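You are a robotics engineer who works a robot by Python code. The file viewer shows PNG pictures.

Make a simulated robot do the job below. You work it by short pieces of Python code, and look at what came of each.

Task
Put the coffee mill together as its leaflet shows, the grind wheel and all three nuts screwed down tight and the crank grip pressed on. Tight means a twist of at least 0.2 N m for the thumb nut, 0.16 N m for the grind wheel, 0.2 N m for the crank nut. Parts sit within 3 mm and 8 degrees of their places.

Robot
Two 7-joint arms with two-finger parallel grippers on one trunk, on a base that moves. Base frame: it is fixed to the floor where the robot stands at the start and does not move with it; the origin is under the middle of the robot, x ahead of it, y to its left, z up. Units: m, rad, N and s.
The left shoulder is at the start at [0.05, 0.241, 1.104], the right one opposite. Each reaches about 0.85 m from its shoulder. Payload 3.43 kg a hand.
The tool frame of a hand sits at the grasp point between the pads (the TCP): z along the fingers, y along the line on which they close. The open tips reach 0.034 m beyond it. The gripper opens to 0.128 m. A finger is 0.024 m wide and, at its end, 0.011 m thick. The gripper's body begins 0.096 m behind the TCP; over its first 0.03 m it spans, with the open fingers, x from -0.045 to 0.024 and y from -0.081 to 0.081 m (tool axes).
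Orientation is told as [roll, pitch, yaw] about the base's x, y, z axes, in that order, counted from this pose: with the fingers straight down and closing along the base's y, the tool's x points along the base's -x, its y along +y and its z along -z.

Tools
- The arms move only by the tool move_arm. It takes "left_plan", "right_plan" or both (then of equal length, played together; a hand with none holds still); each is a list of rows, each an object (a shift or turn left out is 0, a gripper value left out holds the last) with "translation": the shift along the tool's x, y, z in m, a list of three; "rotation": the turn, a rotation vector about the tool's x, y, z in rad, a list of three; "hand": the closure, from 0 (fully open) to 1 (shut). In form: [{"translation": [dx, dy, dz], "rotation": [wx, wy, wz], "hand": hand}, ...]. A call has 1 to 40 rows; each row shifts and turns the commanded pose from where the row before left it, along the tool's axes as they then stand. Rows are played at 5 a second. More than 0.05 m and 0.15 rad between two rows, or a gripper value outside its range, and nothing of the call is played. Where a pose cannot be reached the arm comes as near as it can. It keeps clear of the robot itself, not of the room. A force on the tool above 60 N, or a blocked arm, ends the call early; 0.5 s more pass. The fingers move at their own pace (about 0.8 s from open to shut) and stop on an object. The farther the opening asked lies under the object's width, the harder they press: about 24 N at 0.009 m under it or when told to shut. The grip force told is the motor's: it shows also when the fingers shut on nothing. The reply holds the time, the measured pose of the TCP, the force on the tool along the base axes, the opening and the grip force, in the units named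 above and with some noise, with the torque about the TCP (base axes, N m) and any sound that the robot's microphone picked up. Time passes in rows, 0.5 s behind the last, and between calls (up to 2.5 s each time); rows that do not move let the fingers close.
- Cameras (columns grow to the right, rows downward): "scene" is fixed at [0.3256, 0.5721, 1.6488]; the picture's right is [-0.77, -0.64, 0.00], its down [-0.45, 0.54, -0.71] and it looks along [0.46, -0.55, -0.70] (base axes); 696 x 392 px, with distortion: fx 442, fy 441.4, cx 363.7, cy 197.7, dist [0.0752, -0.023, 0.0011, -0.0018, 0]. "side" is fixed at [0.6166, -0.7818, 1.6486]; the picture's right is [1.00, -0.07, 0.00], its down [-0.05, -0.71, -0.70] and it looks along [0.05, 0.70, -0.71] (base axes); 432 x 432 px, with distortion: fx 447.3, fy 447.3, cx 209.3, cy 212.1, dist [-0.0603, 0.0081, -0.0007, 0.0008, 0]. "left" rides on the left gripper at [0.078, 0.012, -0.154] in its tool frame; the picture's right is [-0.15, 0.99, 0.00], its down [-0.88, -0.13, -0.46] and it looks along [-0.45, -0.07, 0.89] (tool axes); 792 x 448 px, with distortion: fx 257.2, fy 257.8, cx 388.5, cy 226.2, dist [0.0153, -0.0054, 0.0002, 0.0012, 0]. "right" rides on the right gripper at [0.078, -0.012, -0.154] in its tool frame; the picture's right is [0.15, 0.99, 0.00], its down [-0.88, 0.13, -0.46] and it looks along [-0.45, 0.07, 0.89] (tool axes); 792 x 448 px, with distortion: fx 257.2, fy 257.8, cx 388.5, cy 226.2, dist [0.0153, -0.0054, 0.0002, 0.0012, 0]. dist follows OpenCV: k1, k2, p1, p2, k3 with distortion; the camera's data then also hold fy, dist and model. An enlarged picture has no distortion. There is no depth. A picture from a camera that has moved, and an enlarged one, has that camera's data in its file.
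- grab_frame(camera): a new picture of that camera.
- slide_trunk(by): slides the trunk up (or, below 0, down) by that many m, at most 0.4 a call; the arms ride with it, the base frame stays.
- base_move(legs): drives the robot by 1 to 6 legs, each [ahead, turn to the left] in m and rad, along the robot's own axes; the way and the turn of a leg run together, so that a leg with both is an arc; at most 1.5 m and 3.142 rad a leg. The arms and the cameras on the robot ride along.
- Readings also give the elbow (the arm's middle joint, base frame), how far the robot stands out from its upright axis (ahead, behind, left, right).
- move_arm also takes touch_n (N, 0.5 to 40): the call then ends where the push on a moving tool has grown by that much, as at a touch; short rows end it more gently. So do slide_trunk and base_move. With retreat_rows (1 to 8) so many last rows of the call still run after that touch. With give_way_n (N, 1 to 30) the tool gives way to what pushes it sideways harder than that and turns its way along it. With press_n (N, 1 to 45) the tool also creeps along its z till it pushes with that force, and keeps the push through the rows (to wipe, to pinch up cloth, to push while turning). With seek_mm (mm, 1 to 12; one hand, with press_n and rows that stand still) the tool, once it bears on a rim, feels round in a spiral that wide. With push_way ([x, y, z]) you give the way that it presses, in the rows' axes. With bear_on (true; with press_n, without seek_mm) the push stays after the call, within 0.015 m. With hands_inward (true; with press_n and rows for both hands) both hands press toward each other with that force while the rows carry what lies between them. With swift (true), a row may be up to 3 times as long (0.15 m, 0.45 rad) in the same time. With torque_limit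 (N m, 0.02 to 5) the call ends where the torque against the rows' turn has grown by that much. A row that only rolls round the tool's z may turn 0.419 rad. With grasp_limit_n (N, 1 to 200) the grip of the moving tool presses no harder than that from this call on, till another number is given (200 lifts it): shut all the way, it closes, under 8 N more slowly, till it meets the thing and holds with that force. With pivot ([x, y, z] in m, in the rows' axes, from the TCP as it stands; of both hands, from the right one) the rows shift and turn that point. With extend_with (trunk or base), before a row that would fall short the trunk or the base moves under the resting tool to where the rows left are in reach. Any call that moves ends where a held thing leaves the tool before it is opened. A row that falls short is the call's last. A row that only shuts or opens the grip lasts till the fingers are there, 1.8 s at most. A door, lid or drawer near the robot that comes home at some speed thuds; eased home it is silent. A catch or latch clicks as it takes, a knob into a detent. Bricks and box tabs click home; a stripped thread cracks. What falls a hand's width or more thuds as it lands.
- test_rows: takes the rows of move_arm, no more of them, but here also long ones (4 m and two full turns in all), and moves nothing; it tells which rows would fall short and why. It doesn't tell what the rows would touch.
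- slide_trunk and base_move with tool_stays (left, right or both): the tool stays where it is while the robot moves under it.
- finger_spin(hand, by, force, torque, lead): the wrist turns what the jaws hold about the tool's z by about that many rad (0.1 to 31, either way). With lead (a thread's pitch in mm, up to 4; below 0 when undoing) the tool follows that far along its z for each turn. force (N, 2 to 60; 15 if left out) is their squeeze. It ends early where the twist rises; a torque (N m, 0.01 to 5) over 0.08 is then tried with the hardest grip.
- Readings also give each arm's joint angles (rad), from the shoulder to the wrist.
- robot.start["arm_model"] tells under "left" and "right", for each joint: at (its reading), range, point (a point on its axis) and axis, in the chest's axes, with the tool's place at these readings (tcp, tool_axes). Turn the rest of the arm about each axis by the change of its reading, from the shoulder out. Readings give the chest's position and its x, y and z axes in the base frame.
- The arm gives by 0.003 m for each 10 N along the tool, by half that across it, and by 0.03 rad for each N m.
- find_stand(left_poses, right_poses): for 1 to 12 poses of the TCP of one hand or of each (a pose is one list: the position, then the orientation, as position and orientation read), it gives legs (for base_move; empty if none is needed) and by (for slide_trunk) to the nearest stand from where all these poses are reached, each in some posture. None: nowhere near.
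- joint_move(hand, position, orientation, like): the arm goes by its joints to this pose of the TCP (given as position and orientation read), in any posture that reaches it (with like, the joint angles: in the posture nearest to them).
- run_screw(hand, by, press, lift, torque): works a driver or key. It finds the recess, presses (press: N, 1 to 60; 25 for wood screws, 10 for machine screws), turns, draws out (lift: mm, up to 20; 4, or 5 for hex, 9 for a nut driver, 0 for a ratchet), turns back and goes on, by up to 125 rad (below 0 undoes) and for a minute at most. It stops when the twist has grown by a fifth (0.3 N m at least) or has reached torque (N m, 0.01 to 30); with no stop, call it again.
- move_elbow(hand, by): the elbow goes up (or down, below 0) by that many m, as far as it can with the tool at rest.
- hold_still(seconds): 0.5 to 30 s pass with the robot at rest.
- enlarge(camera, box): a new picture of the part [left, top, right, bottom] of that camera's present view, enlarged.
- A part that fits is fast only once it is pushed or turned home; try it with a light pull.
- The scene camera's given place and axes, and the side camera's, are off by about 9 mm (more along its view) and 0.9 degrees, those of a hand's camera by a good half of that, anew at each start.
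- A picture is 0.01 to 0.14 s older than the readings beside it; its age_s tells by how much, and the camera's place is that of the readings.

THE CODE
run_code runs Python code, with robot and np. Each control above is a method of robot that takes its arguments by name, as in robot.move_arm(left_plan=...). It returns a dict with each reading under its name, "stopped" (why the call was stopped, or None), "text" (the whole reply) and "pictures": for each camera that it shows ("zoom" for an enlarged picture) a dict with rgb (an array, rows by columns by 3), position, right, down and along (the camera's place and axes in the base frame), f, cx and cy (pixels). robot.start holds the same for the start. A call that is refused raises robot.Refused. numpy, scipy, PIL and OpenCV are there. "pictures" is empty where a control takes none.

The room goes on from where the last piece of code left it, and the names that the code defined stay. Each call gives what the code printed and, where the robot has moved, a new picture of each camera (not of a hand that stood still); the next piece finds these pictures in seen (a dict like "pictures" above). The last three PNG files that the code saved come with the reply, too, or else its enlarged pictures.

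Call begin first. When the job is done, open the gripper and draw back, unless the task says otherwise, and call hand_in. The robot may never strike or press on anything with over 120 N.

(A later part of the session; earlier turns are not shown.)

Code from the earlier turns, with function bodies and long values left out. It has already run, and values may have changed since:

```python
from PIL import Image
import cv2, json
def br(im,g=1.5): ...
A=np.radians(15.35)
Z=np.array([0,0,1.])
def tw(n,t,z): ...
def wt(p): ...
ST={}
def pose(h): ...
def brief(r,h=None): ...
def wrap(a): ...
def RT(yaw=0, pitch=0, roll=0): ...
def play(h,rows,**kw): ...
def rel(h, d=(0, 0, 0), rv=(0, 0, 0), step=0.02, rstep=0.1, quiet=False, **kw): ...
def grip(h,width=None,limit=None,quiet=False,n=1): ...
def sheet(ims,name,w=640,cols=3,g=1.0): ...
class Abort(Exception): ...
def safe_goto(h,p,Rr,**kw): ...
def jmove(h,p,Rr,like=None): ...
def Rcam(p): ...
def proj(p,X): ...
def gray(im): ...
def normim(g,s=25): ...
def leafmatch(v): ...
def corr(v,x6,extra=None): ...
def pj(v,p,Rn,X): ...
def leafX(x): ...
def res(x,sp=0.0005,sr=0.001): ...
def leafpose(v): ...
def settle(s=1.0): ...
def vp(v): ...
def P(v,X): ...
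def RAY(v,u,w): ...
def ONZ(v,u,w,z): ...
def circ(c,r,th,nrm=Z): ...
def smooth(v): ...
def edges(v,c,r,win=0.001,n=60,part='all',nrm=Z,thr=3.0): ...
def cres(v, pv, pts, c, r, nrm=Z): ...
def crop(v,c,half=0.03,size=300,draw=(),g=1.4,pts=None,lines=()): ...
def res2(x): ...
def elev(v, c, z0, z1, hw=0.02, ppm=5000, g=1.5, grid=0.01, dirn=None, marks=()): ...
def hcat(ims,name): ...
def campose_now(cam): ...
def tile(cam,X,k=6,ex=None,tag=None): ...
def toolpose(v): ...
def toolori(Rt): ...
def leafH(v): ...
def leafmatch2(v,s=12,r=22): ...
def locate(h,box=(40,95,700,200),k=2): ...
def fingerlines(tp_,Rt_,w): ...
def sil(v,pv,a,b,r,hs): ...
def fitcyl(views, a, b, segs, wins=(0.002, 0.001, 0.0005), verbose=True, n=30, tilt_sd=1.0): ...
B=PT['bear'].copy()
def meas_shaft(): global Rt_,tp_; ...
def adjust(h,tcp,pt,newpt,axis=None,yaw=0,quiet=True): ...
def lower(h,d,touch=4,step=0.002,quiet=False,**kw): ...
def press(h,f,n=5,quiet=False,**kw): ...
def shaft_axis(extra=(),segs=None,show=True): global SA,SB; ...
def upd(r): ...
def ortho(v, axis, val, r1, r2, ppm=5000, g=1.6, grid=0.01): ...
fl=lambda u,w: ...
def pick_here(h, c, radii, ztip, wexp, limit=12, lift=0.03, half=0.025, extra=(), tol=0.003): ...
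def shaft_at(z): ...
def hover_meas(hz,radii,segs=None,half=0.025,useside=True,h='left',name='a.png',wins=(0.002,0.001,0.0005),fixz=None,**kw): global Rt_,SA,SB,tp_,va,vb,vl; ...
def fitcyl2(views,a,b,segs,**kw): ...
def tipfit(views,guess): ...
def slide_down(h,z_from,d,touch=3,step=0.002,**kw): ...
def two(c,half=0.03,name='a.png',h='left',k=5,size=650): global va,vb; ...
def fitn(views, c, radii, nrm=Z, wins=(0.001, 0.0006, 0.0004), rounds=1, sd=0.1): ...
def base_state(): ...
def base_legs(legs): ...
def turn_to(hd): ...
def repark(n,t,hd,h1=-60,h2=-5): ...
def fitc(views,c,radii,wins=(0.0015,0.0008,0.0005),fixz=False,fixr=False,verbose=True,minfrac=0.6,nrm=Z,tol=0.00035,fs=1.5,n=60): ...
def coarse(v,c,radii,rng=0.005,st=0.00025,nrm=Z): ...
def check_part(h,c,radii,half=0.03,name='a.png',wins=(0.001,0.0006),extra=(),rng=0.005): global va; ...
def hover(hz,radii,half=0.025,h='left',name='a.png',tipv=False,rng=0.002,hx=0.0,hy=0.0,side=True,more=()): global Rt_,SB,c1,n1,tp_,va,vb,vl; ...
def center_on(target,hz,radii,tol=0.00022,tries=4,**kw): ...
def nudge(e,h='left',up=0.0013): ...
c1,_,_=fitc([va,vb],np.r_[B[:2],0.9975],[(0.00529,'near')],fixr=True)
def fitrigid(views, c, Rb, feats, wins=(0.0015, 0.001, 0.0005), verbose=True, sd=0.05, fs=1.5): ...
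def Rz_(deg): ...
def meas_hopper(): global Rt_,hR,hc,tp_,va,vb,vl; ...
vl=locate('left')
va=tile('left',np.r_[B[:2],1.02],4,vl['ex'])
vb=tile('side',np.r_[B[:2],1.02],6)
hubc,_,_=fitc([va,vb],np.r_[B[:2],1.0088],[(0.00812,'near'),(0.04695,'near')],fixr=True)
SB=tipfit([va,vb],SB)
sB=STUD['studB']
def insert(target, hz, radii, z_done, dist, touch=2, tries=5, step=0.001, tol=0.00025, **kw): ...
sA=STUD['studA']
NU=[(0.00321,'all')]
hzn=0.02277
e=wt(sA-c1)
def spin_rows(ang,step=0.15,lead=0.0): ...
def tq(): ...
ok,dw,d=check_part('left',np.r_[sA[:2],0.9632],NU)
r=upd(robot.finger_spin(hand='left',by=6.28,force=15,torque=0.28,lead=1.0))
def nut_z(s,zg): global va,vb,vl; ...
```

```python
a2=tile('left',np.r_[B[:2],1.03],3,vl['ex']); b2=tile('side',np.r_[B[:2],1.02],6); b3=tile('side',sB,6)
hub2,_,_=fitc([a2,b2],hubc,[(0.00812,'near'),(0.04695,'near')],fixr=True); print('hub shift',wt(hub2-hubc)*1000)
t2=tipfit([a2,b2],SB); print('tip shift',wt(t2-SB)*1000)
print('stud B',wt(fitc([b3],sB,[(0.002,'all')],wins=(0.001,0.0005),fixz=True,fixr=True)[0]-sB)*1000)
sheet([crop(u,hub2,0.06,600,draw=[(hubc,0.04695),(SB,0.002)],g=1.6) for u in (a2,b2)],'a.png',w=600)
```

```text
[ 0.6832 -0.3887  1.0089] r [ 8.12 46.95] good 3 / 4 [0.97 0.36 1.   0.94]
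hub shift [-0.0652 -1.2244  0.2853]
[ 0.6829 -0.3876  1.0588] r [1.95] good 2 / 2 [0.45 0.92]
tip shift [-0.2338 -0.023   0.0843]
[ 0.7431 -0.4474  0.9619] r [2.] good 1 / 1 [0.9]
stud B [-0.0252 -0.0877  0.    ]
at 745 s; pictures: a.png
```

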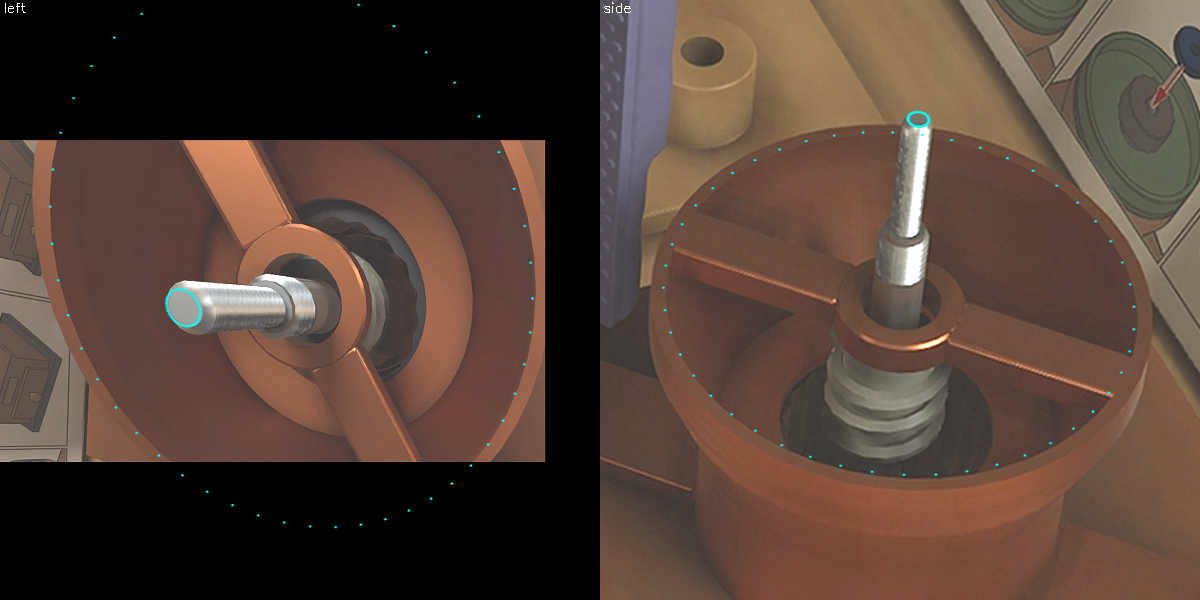

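```python
rel('left',(0,0,0.12),step=0.015,quiet=True)
play('left',spin_rows(-np.radians(241),0.25)); 
safe_goto('left',np.r_[B[:2],1.10],RT(0),hand=0.0)
lower('left',0.078,touch=3,step=0.005,quiet=True); settle(0.8)
tgt=shaft_at(1.009)
for i in range(4):
    vl=locate('left'); tp_,Rt_=toolpose(vl); e=wt(tgt-(tp_+Rt_@[0,0.0001,0.012])); print(vl['n'],e*1000)
    if abs(e[1])<0.00015: break
    nudge(e)
grip('left',None,limit=10,n=3); settle(0.5); print(ST['left_mean force'])
grip('left',0.128,n=2,quiet=True); rel('left',(0,0,0.08),step=0.015,quiet=True); settle(0.8)
def hub_check():
    global va,vb,vl,SB,hubc
    vl=locate('left'); va=tile('left',np.r_[B[:2],1.02],3.5,vl['ex']); vb=tile('side',np.r_[B[:2],1.02],6)
    hubc,_,_=fitc([va,vb],np.r_[B[:2],1.0088],[(0.00812,'near'),(0.04695,'near')],fixr=True); t2=tipfit([va,vb],SB); print('tip shift',wt(t2-SB)*1000,'hub off axis',wt(hubc-shaft_at(hubc[2]))*1000)
    sheet([crop(u,hubc,0.06,600,g=1.6,draw=[(hubc,0.00812)]) for u in (va,vb)],'a.png',w=600)
hub_check()
```

```text
left ntz [ 0.6825 -0.3865  1.098 ] ori [-0.2  0.3 -0.5] F [0.1, -1.3, 0.4] w 0.128 g 0.1 q [ 2.27  0.15 -2.08  1.3   2.34 -1.46  1.52]
  >> left joints allow a turn about the tool's z of: [4.712, -1.745]
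   went down 78.2 of 78.0 mm
36 [ 0.1714 -0.4053 -0.1005]
36 [-0.0016  0.1029 -0.5196]
left ntz [ 0.6832 -0.3877  1.0222] ori [-0.2  0.3 -0.5] F [-0.09, 0.04, 0.05] w 0.0999 g 9.6 q [ 2.17  0.16 -2.14  1.41  2.26 -1.29  1.57]
  >> left joints allow a turn about the tool's z of: [4.712, -1.745]
[-0.37, 0.05, -0.29]
[ 0.6835 -0.3877  1.0085] r [ 8.12 46.95] good 4 / 4 [0.94 0.94 1.   0.85]
[ 0.6831 -0.3874  1.0586] r [1.95] good 2 / 2 [0.77 0.9 ]
tip shift [-0.0561  0.1999 -0.1871] hub off axis [ 0.3646 -0.2803  0.    ]
at 766 s; pictures: scene, left, side, a.png
```

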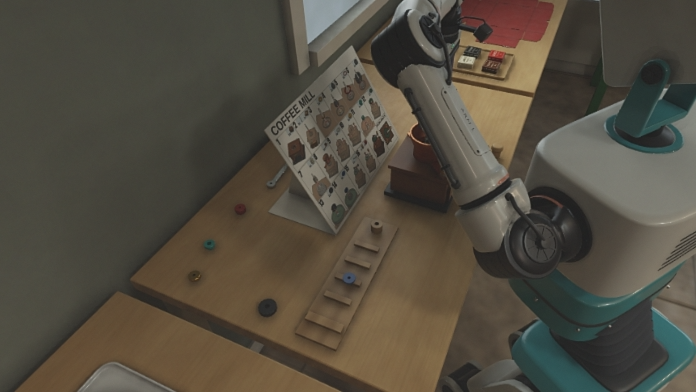

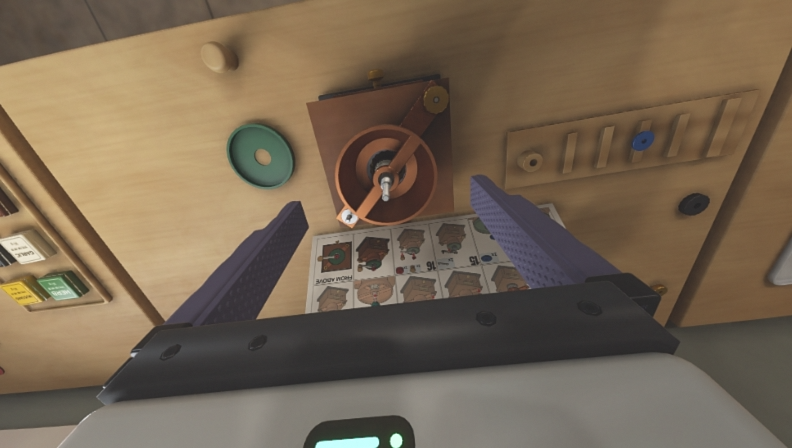

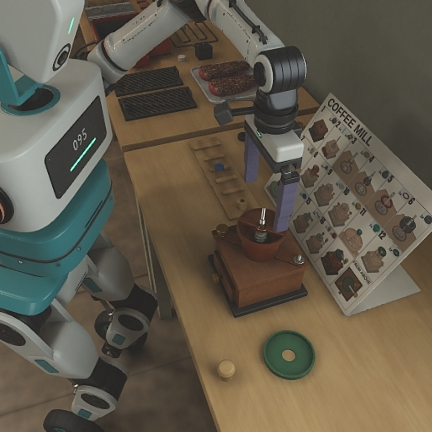

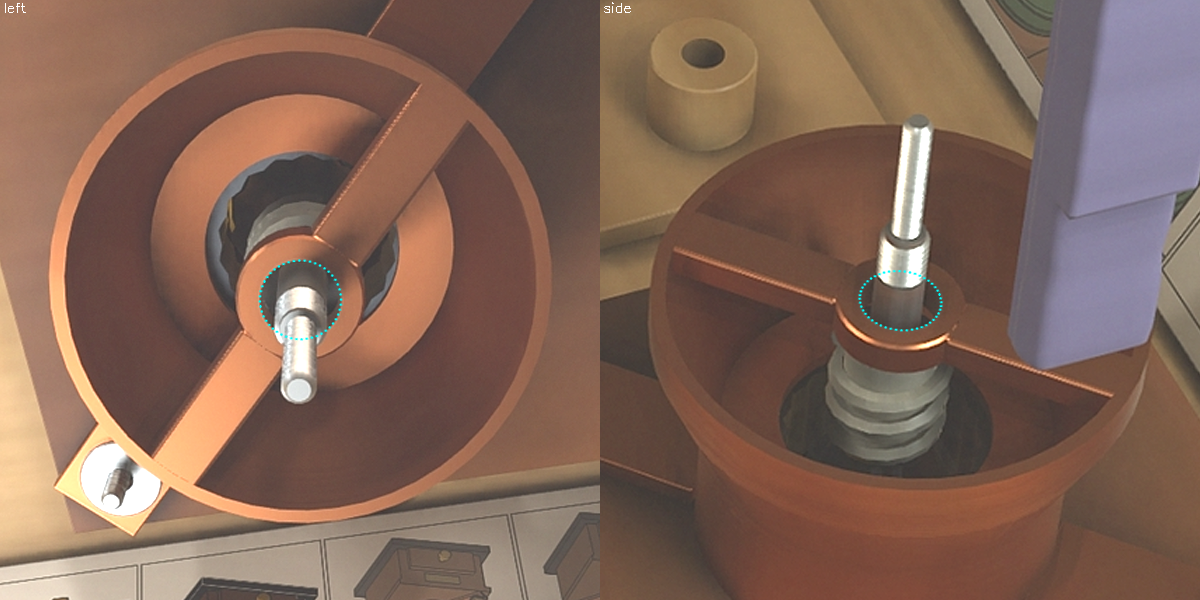

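```python
def recentre_hopper(yaw):
    safe_goto('left',np.r_[B[:2],1.10],RT(yaw),hand=0.0,quiet=True)
    lower('left',0.078,touch=3,step=0.005,quiet=True); settle(0.8)
    grip('left',0.108,n=1,quiet=True)
    tgt=shaft_at(1.009)
    for i in range(5):
        vl=locate('left'); tp_,Rt_=toolpose(vl); e=tgt-(tp_+Rt_@[0,0.0001,0.012]); ey=e@Rt_[:,1]; print(vl['n'],wt(e)*1000,ey*1000)
        if abs(ey)<0.00012: break
        nudge(wt(e))
    grip('left',None,limit=10,n=3); settle(0.5)
    grip('left',0.120,n=2,quiet=True); rel('left',(0,0,0.08),step=0.015,quiet=True); settle(0.8)
    hub_check()
recentre_hopper(-130)
```

```text
went down 79.3 of 78.0 mm
20 [-0.1325 -0.168  -0.2223] 0.007435278454795262
left ntz [ 0.6825 -0.3875  1.0216] ori [  -0.2    0.3 -129.8] F [-0.1, 0.11, 0.52] w 0.0997 g 8.7 q [ 1.95  0.24 -1.82  1.4   1.96 -1.5  -0.56]
  >> left joints allow a turn about the tool's z of: [2.443, -3.84]
[ 0.6831 -0.3875  1.0086] r [ 8.12 46.95] good 4 / 4 [0.97 0.88 1.   0.91]
[ 0.683  -0.3876  1.0587] r [1.95] good 2 / 2 [0.42 0.82]
tip shift [-0.1172  0.0285 -0.0069] hub off axis [-0.0006 -0.0345  0.    ]
at 783 s; pictures: scene, left, side, a.png
```

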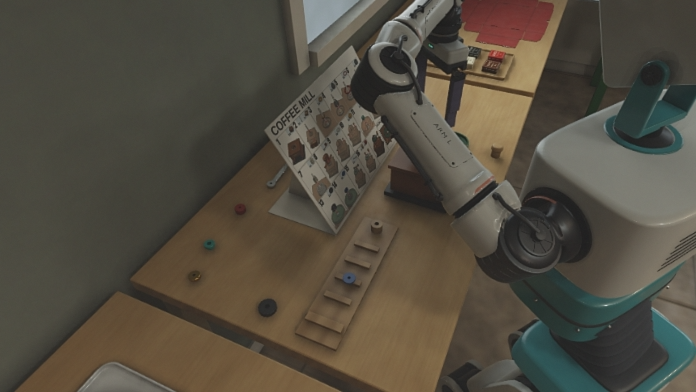

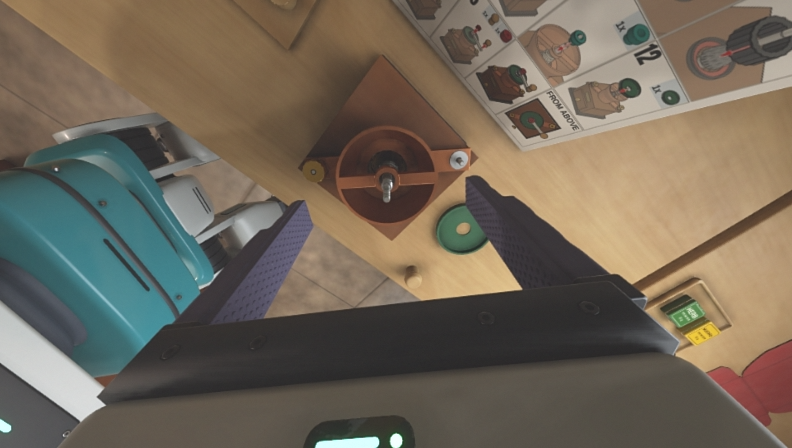

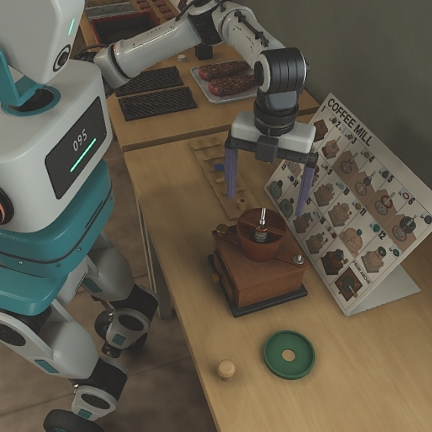

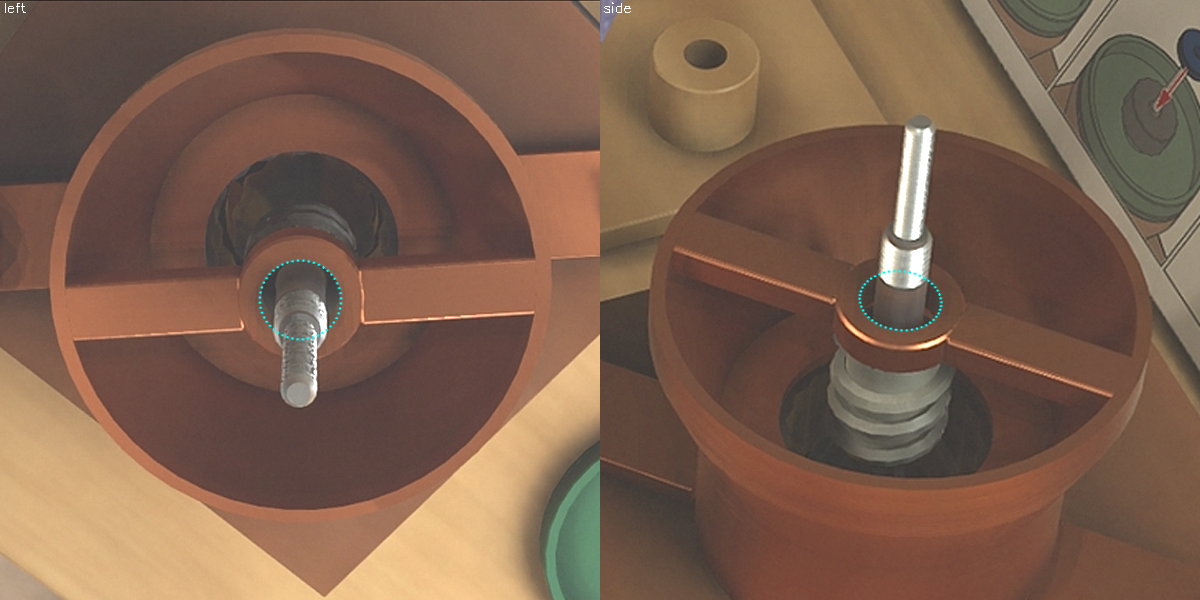

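```python
def yaw_now(h='left'): return float(np.degrees(wrap(ST[h+'_orientation'][2]-A)))
def turn_yaw(y,h='left',step=0.2):
    d=-wrap(np.radians(y-yaw_now(h)))
    if abs(d)>0.005: play(h,spin_rows(d,step))
def aim(axis_pt,ztop,hz,tol=0.0004):
    # put the tool's axis on axis_pt, the part's top at tool z = hz
    for i in range(3):
        vl=locate('left'); tp_,Rt_=toolpose(vl); e=wt(np.r_[axis_pt[:2],ztop]-(tp_+Rt_@[0,0.0001,hz]))
        if np.hypot(*e[:2])<tol and abs(e[2])<0.001: break
        if np.linalg.norm(e)>0.005: raise Abort('aim %s'%e)
        p,Rc=pose('left'); upd(robot.move_arm(left_plan=[{'translation':(Rc.T@tw(e[0],e[1],0.0013+e[2])).tolist()},{},{'translation':(Rc.T@(-Z*0.0013)).tolist()},{},{}])); settle(0.5)
    return e,vl['n']
def stroke(ang,limit,tl,step=0.07,lead=0.001,wopen=0.031,release=True):
    grip('left',None,limit=limit,n=1,quiet=True); y0=yaw_now()
    r=upd(robot.move_arm(left_plan=spin_rows(np.radians(ang),step,lead),torque_limit=tl)); t1=r['left_torque'][2]
    ts=[settle(0.5)['left_torque'][2] for i in range(2)]
    did=(y0-yaw_now()+180)%360-180
    print('turned %.1f'%did,'tz',t1,ts,'F',ST['left_mean force'],'w',ST['left_width'],'g',ST['left_finger_force'],'|',(r['stopped'] or '')[:90],[l for l in r['text'].split('\n') if 'sound' in l or 'hear' in l])
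    if release: grip('left',wopen,n=1,quiet=True)
    return r,did
safe_goto('left',np.r_[sA[:2],1.02],RT(-5),via=[(tw(0.62,-0.30,1.10),RT(-40)),(np.r_[sA[:2],1.06],RT(-5))],hand=1-0.032/0.128); settle(0.6)
aim(sA,0.9622,0.057)
lower('left',0.034,touch=2,step=0.003,quiet=True); settle(0.6); print(aim(sA,0.9622,0.0228))
zt=0.9622;tot=0
for k in range(9):
    r,did=stroke(80,12,0.09); tot+=did; zt-=did/360*0.001
    if r['stopped']: break
    turn_yaw(-5); settle(0.5); aim(sA,zt,0.0228)
print('total',tot); settle(0.5); nut_z(sA,zt)
```

```text
left ntz [ 0.6266 -0.328   1.0192] ori [-0.3 -0.5 -5.1] F [0.6, -0.2, 0.0] w 0.032 g 0.1 q [ 2.33  0.26 -2.16  1.8   2.26 -1.16  1.68]
  >> left joints allow a turn about the tool's z of: [4.887, -1.745]
!! off by [ 0.0035 -0.0005 -0.0008]
leaflet not seen 5
leaflet not seen 5
leaflet not seen 4
   went down 32.7 of 34.0 mm
leaflet not seen 1
leaflet not seen 2
leaflet not seen 0
(array([ 0.0007, -0.0001,  0.0002]), 0)
turned 80.5 tz 0.01 [0.02, 0.02] F [-2.32, 2.1, 0.08] w 0.0251 g 11.4 |  []
leaflet not seen 0
leaflet not seen 1
leaflet not seen 0
turned 79.8 tz -0.03 [-0.02, -0.03] F [-0.6, -0.48, 0.27] w 0.0252 g 10.5 |  []
leaflet not seen 0
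leaflet not seen 0
leaflet not seen 0
turned 80.3 tz 0.02 [0.01, 0.0] F [-2.7, -1.83, 0.21] w 0.0237 g 11.1 |  []
leaflet not seen 1
leaflet not seen 0
turned 79.9 tz 0.07 [0.01, -0.06] F [-0.17, -0.21, 0.05] w 0.0247 g 10.8 |  []
leaflet not seen 0
leaflet not seen 0
leaflet not seen 0
turned 80.2 tz 0.04 [0.06, 0.01] F [-1.77, 2.01, 0.14] w 0.0257 g 10.8 |  []
leaflet not seen 0
leaflet not seen 0
leaflet not seen 0
turned 80.0 tz 0.03 [-0.04, -0.03] F [-0.55, 0.0, -0.22] w 0.0239 g 10.3 |  []
leaflet not seen 0
turned 80.2 tz 0.04 [0.03, 0.04] F [-1.75, 2.38, 0.29] w 0.0243 g 10.2 |  []
leaflet not seen 0
leaflet not seen 0
turned 28.9 tz -0.08 [-0.01, -0.01] F [0.58, -0.32, -0.05] w 0.0252 g 11.8 | stopped in row 8 (left hand): the torque grew by the amount asked; the commanded pose is n []
total 589.7454585281563
[ 0.6228 -0.3266  0.963 ] r [3.21] good 1 / 2 [0.88 0.22]
tool [ 0.6246 -0.3281  0.983 ] [ -0.1    0.1  -33.71]
at 904 s; pictures: scene, left, side, a.png
```

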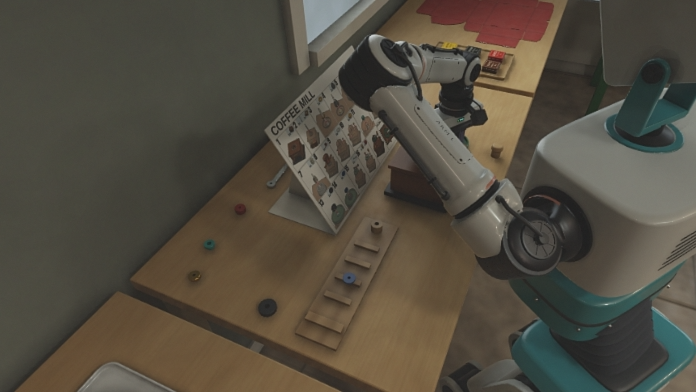

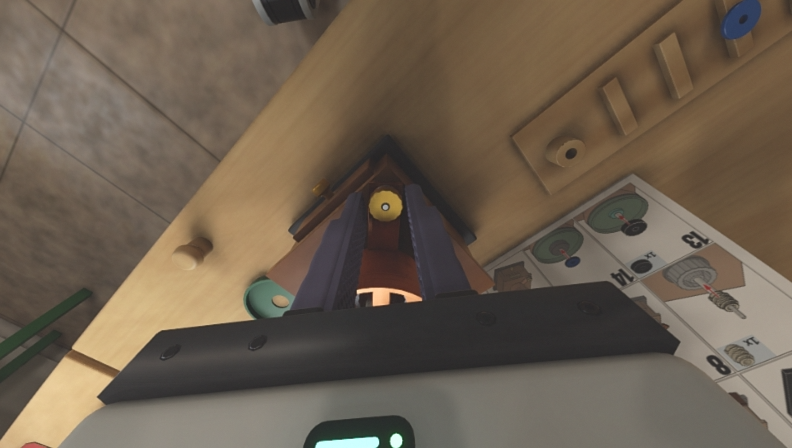

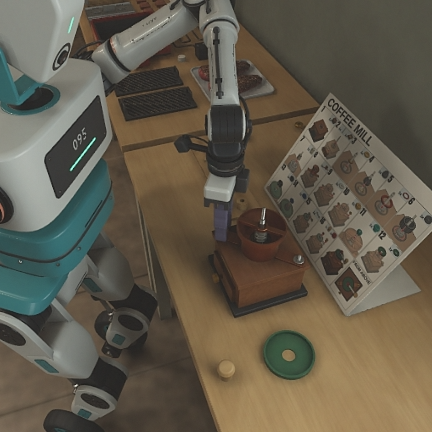

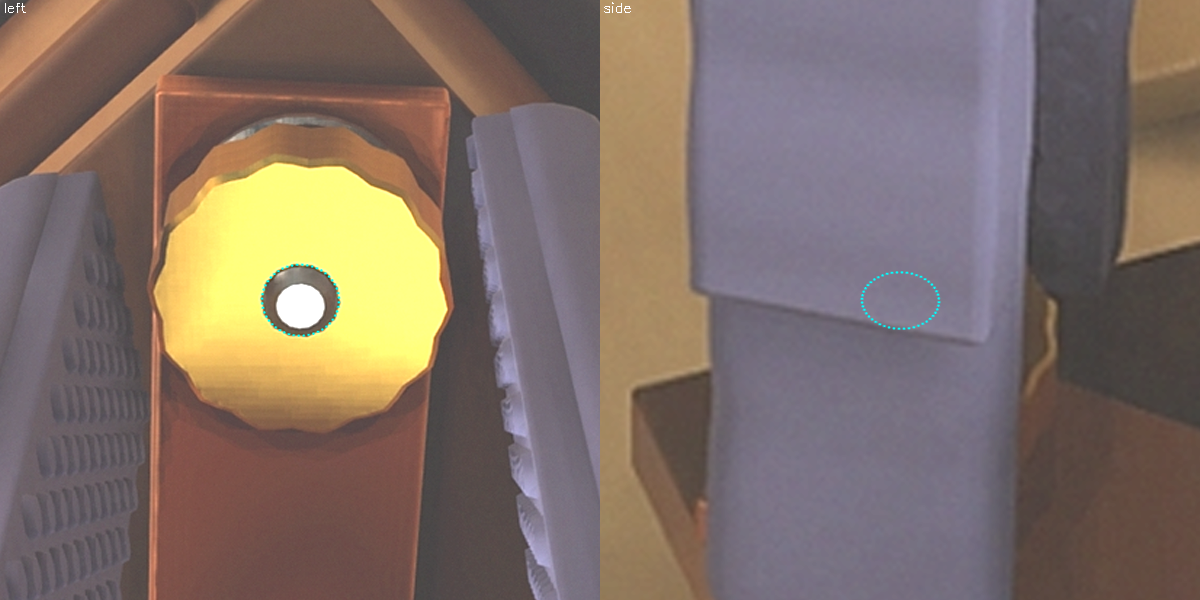

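```python
def aim2(top,hz_top,radii,tol=0.0004,tries=3):
    # top: a known mark on the axis; hz_top: its wanted tool z
    for i in range(tries):
        a=tile('left',top,6); c0=coarse(a,top,radii,0.003); cc,_,g=fitc([a],c0,radii,wins=(0.0006,0.0004),fixz=True,fixr=True,minfrac=0.4,verbose=False)
        if not g: raise Abort('mark not seen')
        tp_,Rt_=toolpose(a); e=wt(cc-(tp_+Rt_@[0,0.0002,hz_top]))
        if np.hypot(*e[:2])<tol and abs(e[2])<0.0013: break
        p,Rc=pose('left'); upd(robot.move_arm(left_plan=[{'translation':(Rc.T@tw(e[0],e[1],0.0013+e[2]*0.7)).tolist()},{},{'translation':(Rc.T@(-Z*0.0013)).tolist()},{},{}])); settle(0.5)
    return np.round(e*1000,2)
def tzmean(n=4):
    return float(np.mean([settle(0.5)['left_torque'][2] for i in range(n)]))
def creep(goal,inc=0.03,maxn=20,lead=0.001,n=4):
    t0=0.0; out=[]
    for i in range(maxn):
        r=upd(robot.move_arm(left_plan=[{'rotation':[0,0,inc/2]},{'rotation':[0,0,inc/2]}]))
        t=tzmean(n); out.append((round(yaw_now(),1),round(t,3)))
        snd=[l for l in r['text'].split('\n') if not l.startswith(('clock','left','right','trunk','robot x','stands','chest'))]
        if snd: print(snd)
        if t>=goal or r['stopped']: break
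    print(out,'F',ST['left_mean force'],'w',ST['left_width'],'g',ST['left_finger_force']); return t
STOP=[(0.002,'all')]
turn_yaw(-10); settle(0.6); print(aim2(sA,0.0218,STOP))
grip('left',None,limit=20,n=1,quiet=True); print(tzmean())
t=creep(0.10,inc=0.03,maxn=10)
```

```text
[ 0.56 -0.58 -0.5 ]
-0.0275
[(-11.6, -0.037), (-13.6, -0.028), (-15.0, 0.013), (-16.9, 0.043), (-18.6, 0.02), (-20.0, 0.0), (-22.0, 0.043), (-23.7, 0.028), (-25.4, 0.068), (-27.2, 0.045)] F [-0.26, 0.69, 0.16] w 0.0237 g 16.2
at 940 s; pictures: scene, left, side, 1451_zoom.png, 1454_zoom.png, 1457_zoom.png
```

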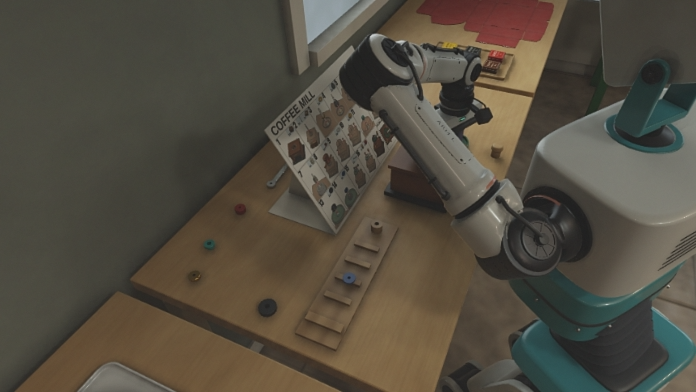

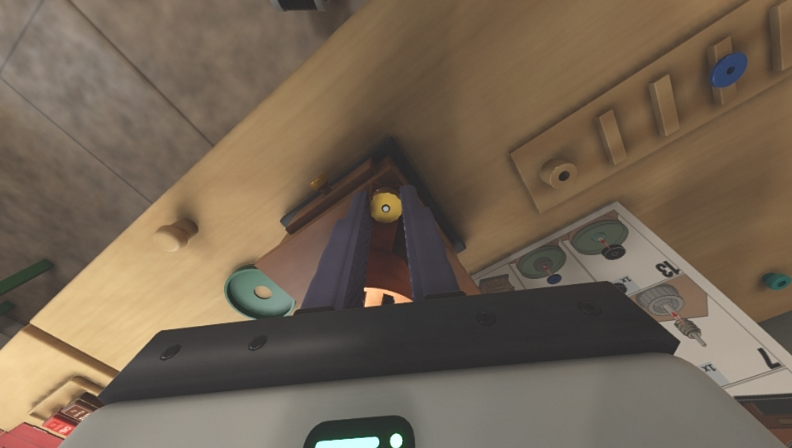

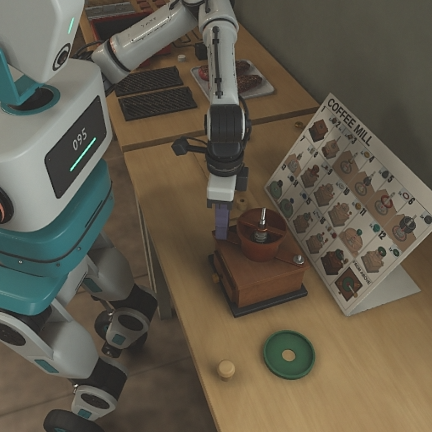

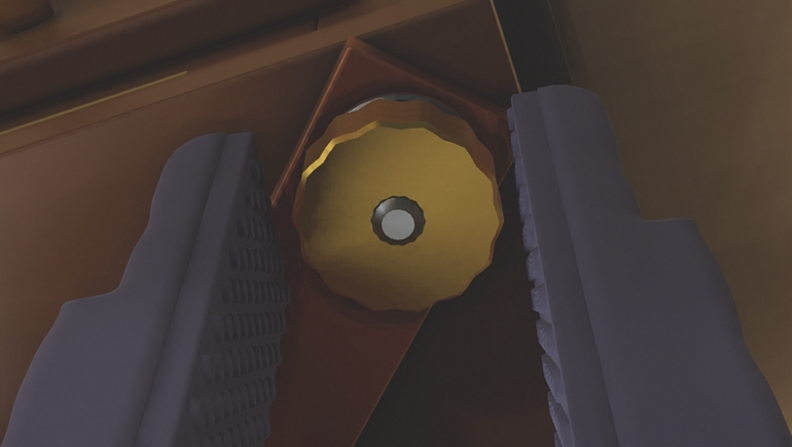

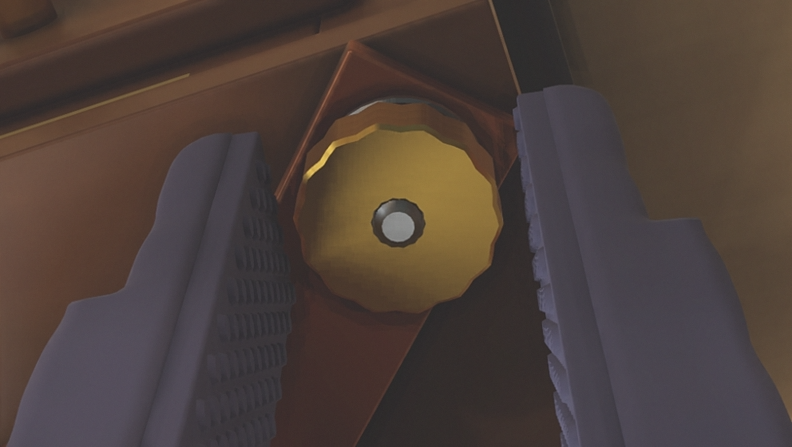

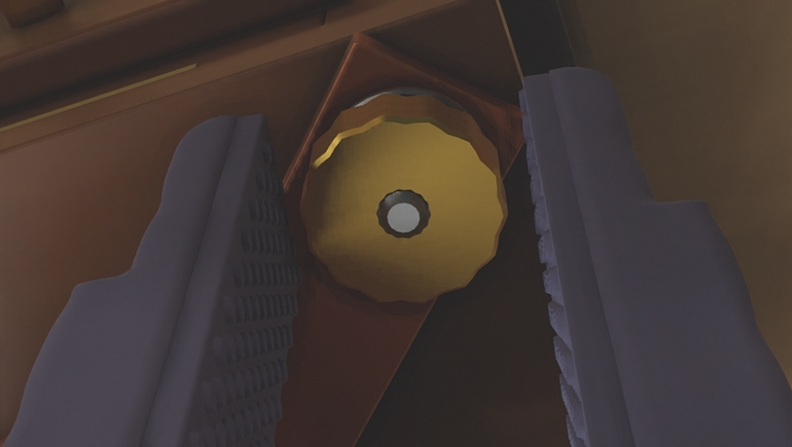

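```python
import inspect
grip('left',None,limit=40,n=2)
t=creep(0.12,inc=0.03,maxn=14)
print(yaw_now())
```

```text
left ntz [ 0.6232 -0.3272  0.9847] ori [  0.1   0.3 -27.2] F [-0.18, 0.13, 0.09] w 0.0231 g 23.8 q [ 2.19  0.3  -2.1   1.83  2.11 -1.16  1.39]
  >> left joints allow a turn about the tool's z of: [4.538, -2.094]
[(-28.8, 0.035), (-30.3, 0.05), (-32.4, 0.043), (-33.8, 0.05), (-35.5, 0.038), (-37.4, 0.057), (-39.0, 0.04), (-41.1, 0.04), (-42.6, 0.043), (-44.1, 0.052), (-45.9, 0.053), (-47.6, 0.055), (-49.7, 0.05), (-51.0, 0.073)] F [2.45, 2.6, 0.39] w 0.0231 g 23.3
-50.98797485713721
at 978 s; pictures: scene, left, side
```

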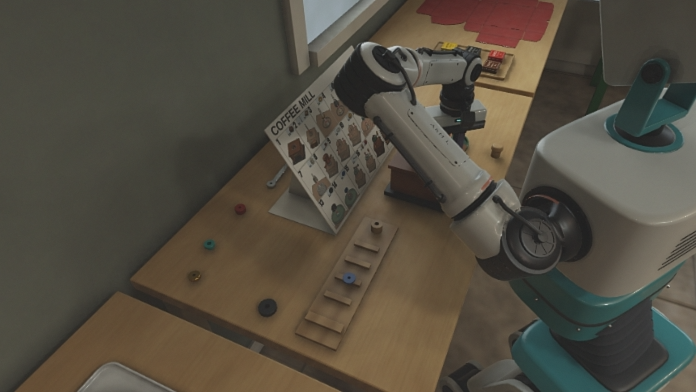

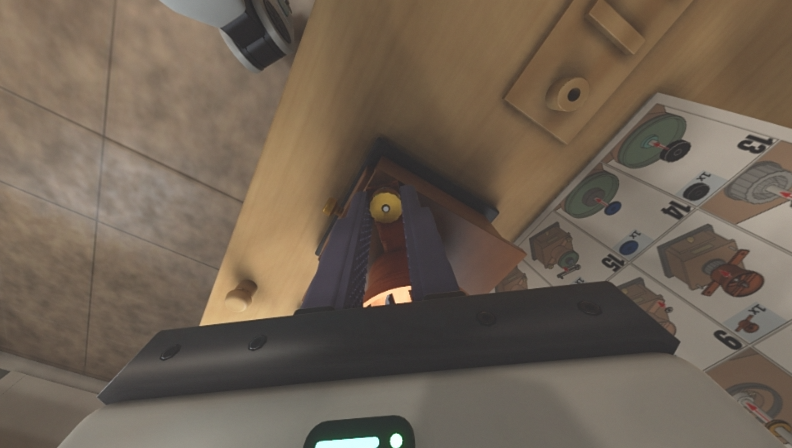

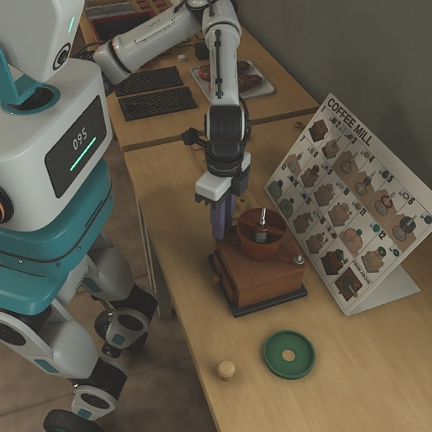

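```python
grip('left',0.031,n=1,quiet=True); settle(0.6)
c=nut_z(sA,0.9607)
print(wt(sA))
```

```text
[ 0.6225 -0.3265  0.9615] r [3.21] good 0 / 2 [0.55 0.25]
tool [ 0.6225 -0.3276  0.9836] [  0.15   0.22 -51.07]
[ 0.6232 -0.3275  0.9621]
at 979 s; pictures: scene, left, side, a.png
```

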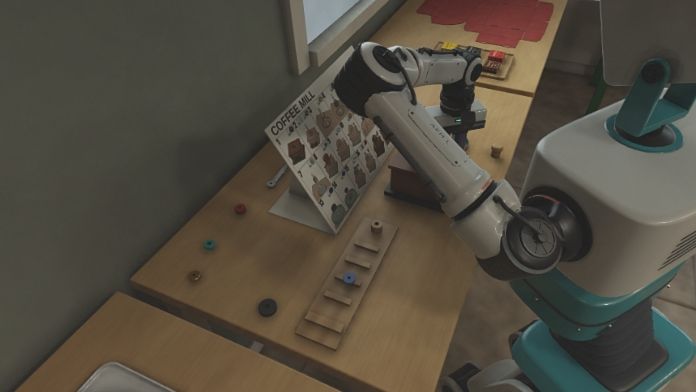

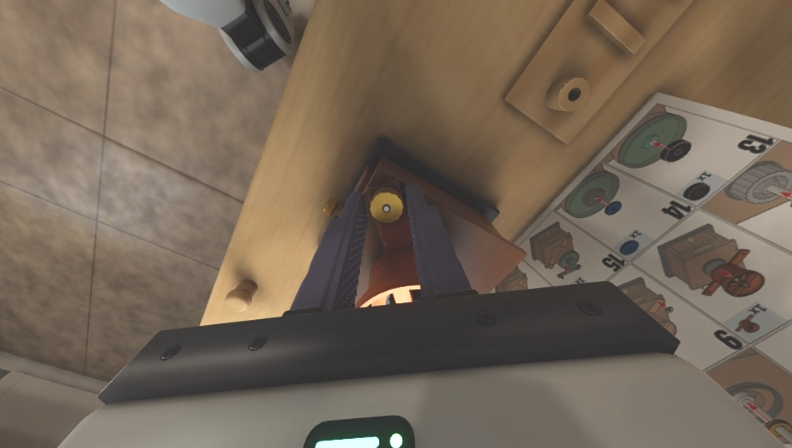

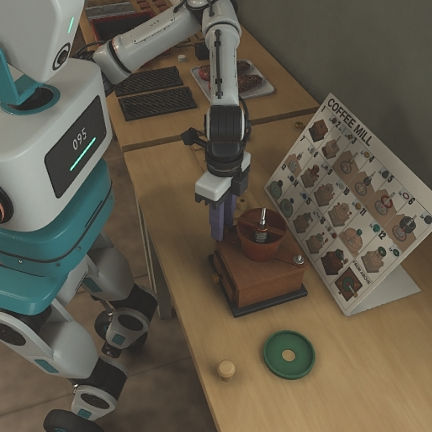

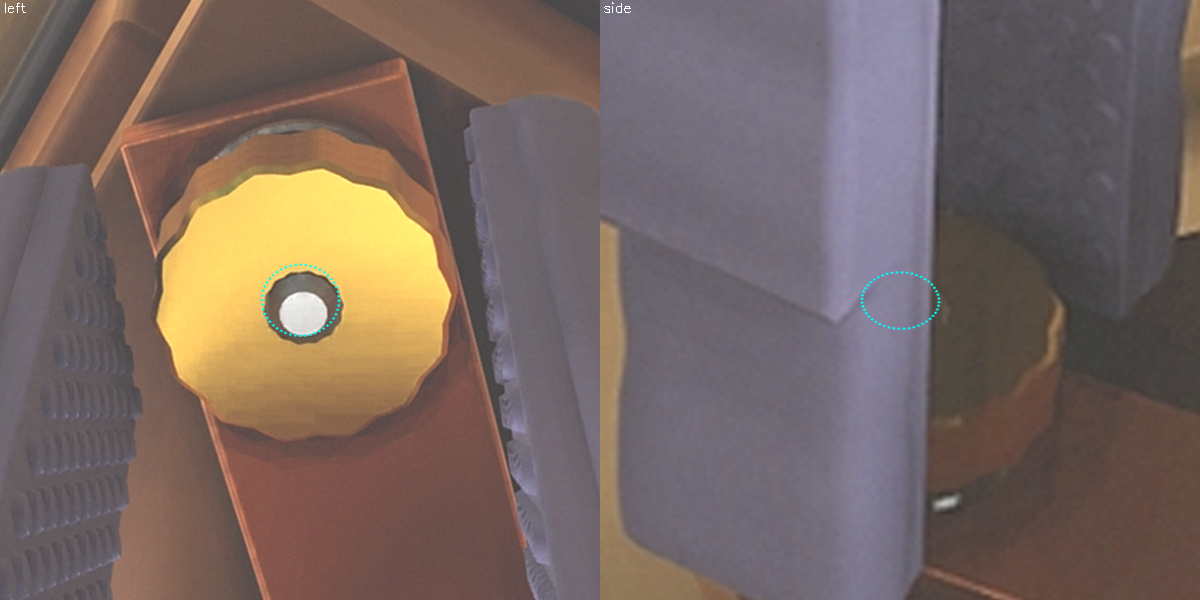

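View /tmp/nonexistent

```text
The path /tmp/nonexistent does not exist. Please provide a valid path.
```

```python
def full_stroke(s,y0,ang,limit,tl,step=0.05,hz=0.0215,release=True):
    turn_yaw(y0); settle(0.5); e=aim2(s,hz,STOP); print('aim',e)
    return stroke(ang,limit,tl,step=step,release=release)
r,did=full_stroke(sA,-12,68,40,0.12,release=False)
print(tzmean(4))
```

```text
aim [-0.    0.09 -0.42]
turned 1.1 tz 0.08 [0.04, 0.03] F [-0.13, 0.18, 0.0] w 0.0233 g 24.2 | stopped in row 2 (left hand): the torque grew by the amount asked; the commanded pose is n []
0.0475
at 987 s; pictures: scene, left, side, 1598_zoom.png, 1601_zoom.png
```

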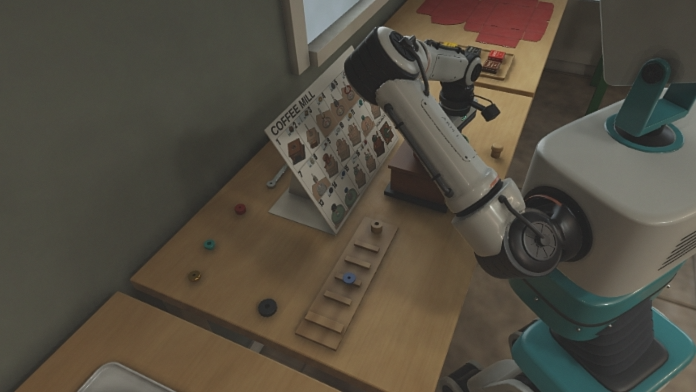

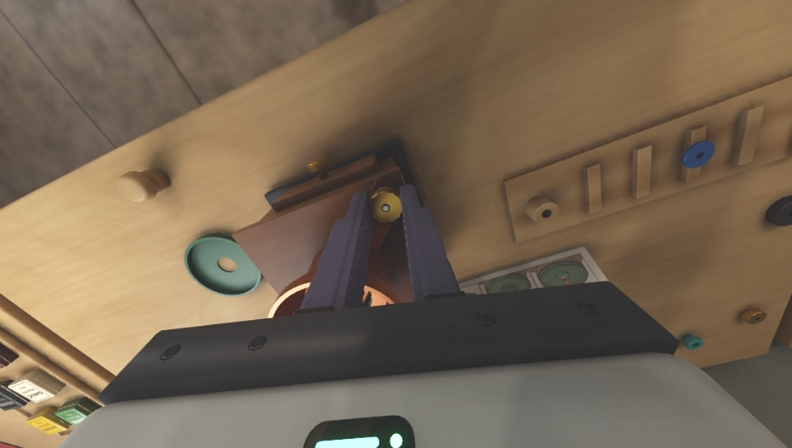

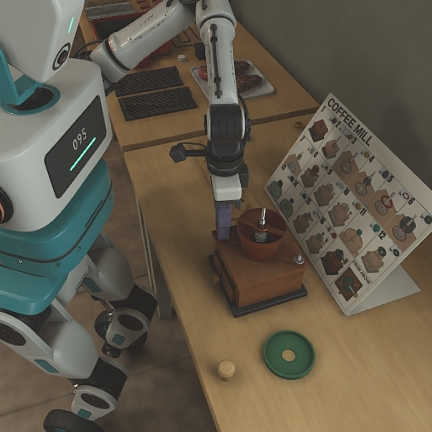

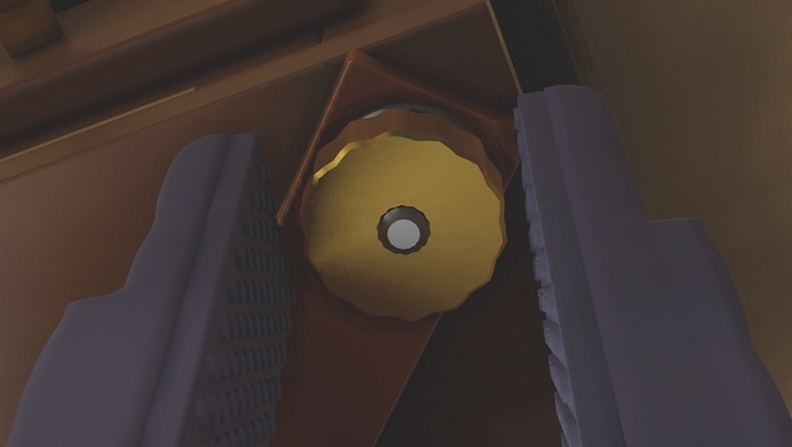

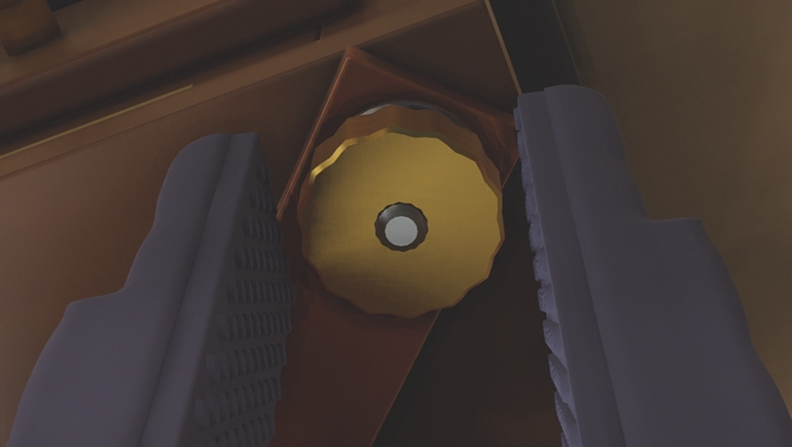

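```python
def knurl(top,r0,r1,N,cam='left',k=6,v=None):
    # angle (deg, table frame) of the N-fold pattern of the outline, seen on the plane of top
    v=v or tile(cam,top,k); p,Rn=vp(v)
    th=np.linspace(0,2*np.pi,720,endpoint=False); rs=np.linspace(r0,r1,30)
    X=np.array([[top+tw(r*np.cos(a),r*np.sin(a),0) for a in th] for r in rs]).reshape(-1,3)
    q=pj(v,p,Rn,X).astype(np.float32).reshape(len(rs),len(th),2)
    im=cv2.remap(v['rgb'],q[...,0],q[...,1],cv2.INTER_CUBIC)
    return im
def strip(top,r0=0.009,r1=0.0145):
    a=tile('left',top,6); c0=coarse(a,top,STOP,0.003); cc,_,g=fitc([a],c0,STOP,wins=(0.0006,0.0004),fixz=True,fixr=True,minfrac=0.4,verbose=False)
    im=knurl(cc-Z*0.0012,r0,r1,16,v=a); return cv2.resize(br(im,1.8),(1440,120),interpolation=cv2.INTER_CUBIC)
strips=[strip(sA)]; print(yaw_now())
for i in range(3):
    r=upd(robot.move_arm(left_plan=spin_rows(0.09,0.015,0.001),torque_limit=0.2))
    print(round(yaw_now(),1),r['left_torque'],(r['stopped'] or '')[:60],[settle(0.5)['left_torque'][2] for j in range(3)],ST['left_mean force'])
    strips.append(strip(sA))
Image.fromarray(np.vstack(strips)).save('a.png')
```

```text
-13.401943496555198
-18.6 [0.01, -0.03, 0.17]  [0.07, 0.05, 0.07] [0.01, -0.38, -0.17]
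-23.4 [0.0, 0.0, 0.22]  [0.11, 0.1, 0.04] [0.01, -0.13, 0.31]
-28.8 [0.03, 0.03, 0.18]  [0.08, 0.07, 0.06] [0.25, -0.15, 0.52]
at 998 s; pictures: scene, left, side, a.png
```

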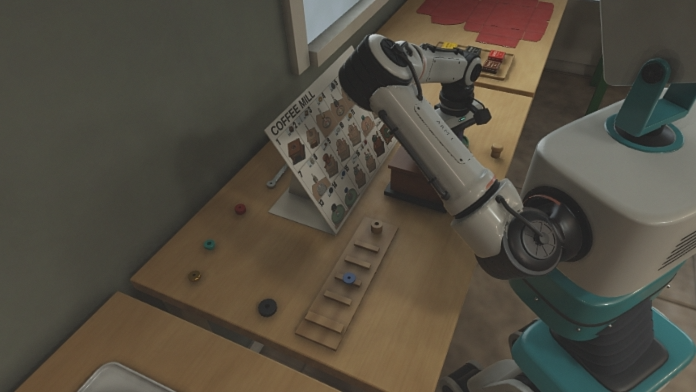

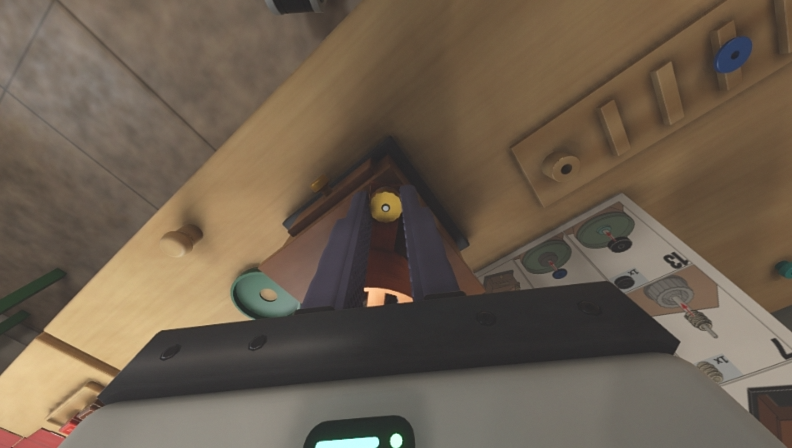

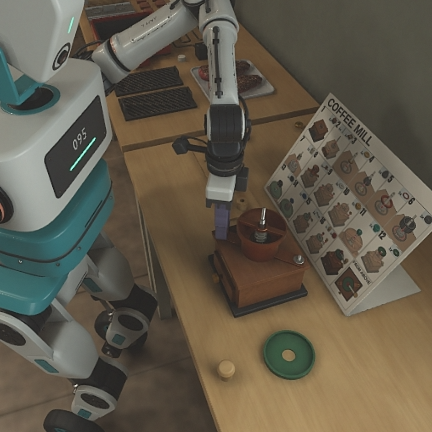

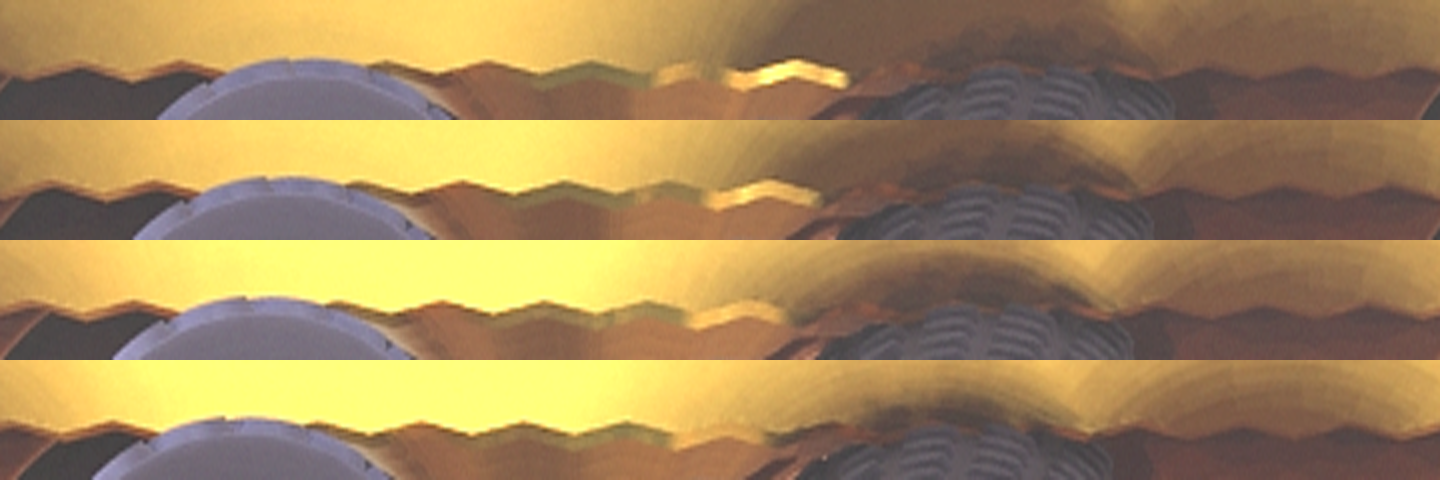

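```python
def probe(ang,step,tl,lead=0.001):
    t0=tzmean(3); y0=yaw_now()
    r=upd(robot.move_arm(left_plan=spin_rows(ang,step,lead),torque_limit=tl)); t1=r['left_torque'][2]
    snd=[l for l in r['text'].split('\n') if not l.startswith(('clock','left','right','trunk','robot x','stands','chest'))]
    print('step',step,'t0 %.3f'%t0,'yaw %.1f -> %.1f'%(y0,yaw_now()),'t',t1,'then',[settle(0.5)['left_torque'][2] for j in range(2)],'F',ST['left_mean force'],[s[:70] for s in snd])
    return r
probe(0.04,0.004,0.25); probe(0.04,0.004,0.25); probe(0.06,0.008,0.25); probe(0.09,0.015,0.25); probe(0.12,0.03,0.25)
```

```text
step 0.004 t0 0.047 yaw -29.1 -> -31.2 t 0.15 then [0.04, 0.07] F [0.25, -0.08, -0.28] []
step 0.004 t0 0.057 yaw -31.4 -> -33.5 t 0.15 then [0.07, 0.06] F [-0.2, -0.21, 0.2] []
step 0.008 t0 0.053 yaw -33.7 -> -36.8 t 0.17 then [0.09, 0.09] F [-0.44, -0.27, -0.04] []
step 0.015 t0 0.070 yaw -37.0 -> -42.0 t 0.16 then [0.06, 0.09] F [-0.14, 0.15, 0.09] []
step 0.03 t0 0.063 yaw -42.2 -> -48.6 t 0.23 then [0.12, 0.07] F [-0.11, -0.18, 0.14] []
at 1024 s; pictures: scene, left, side
```

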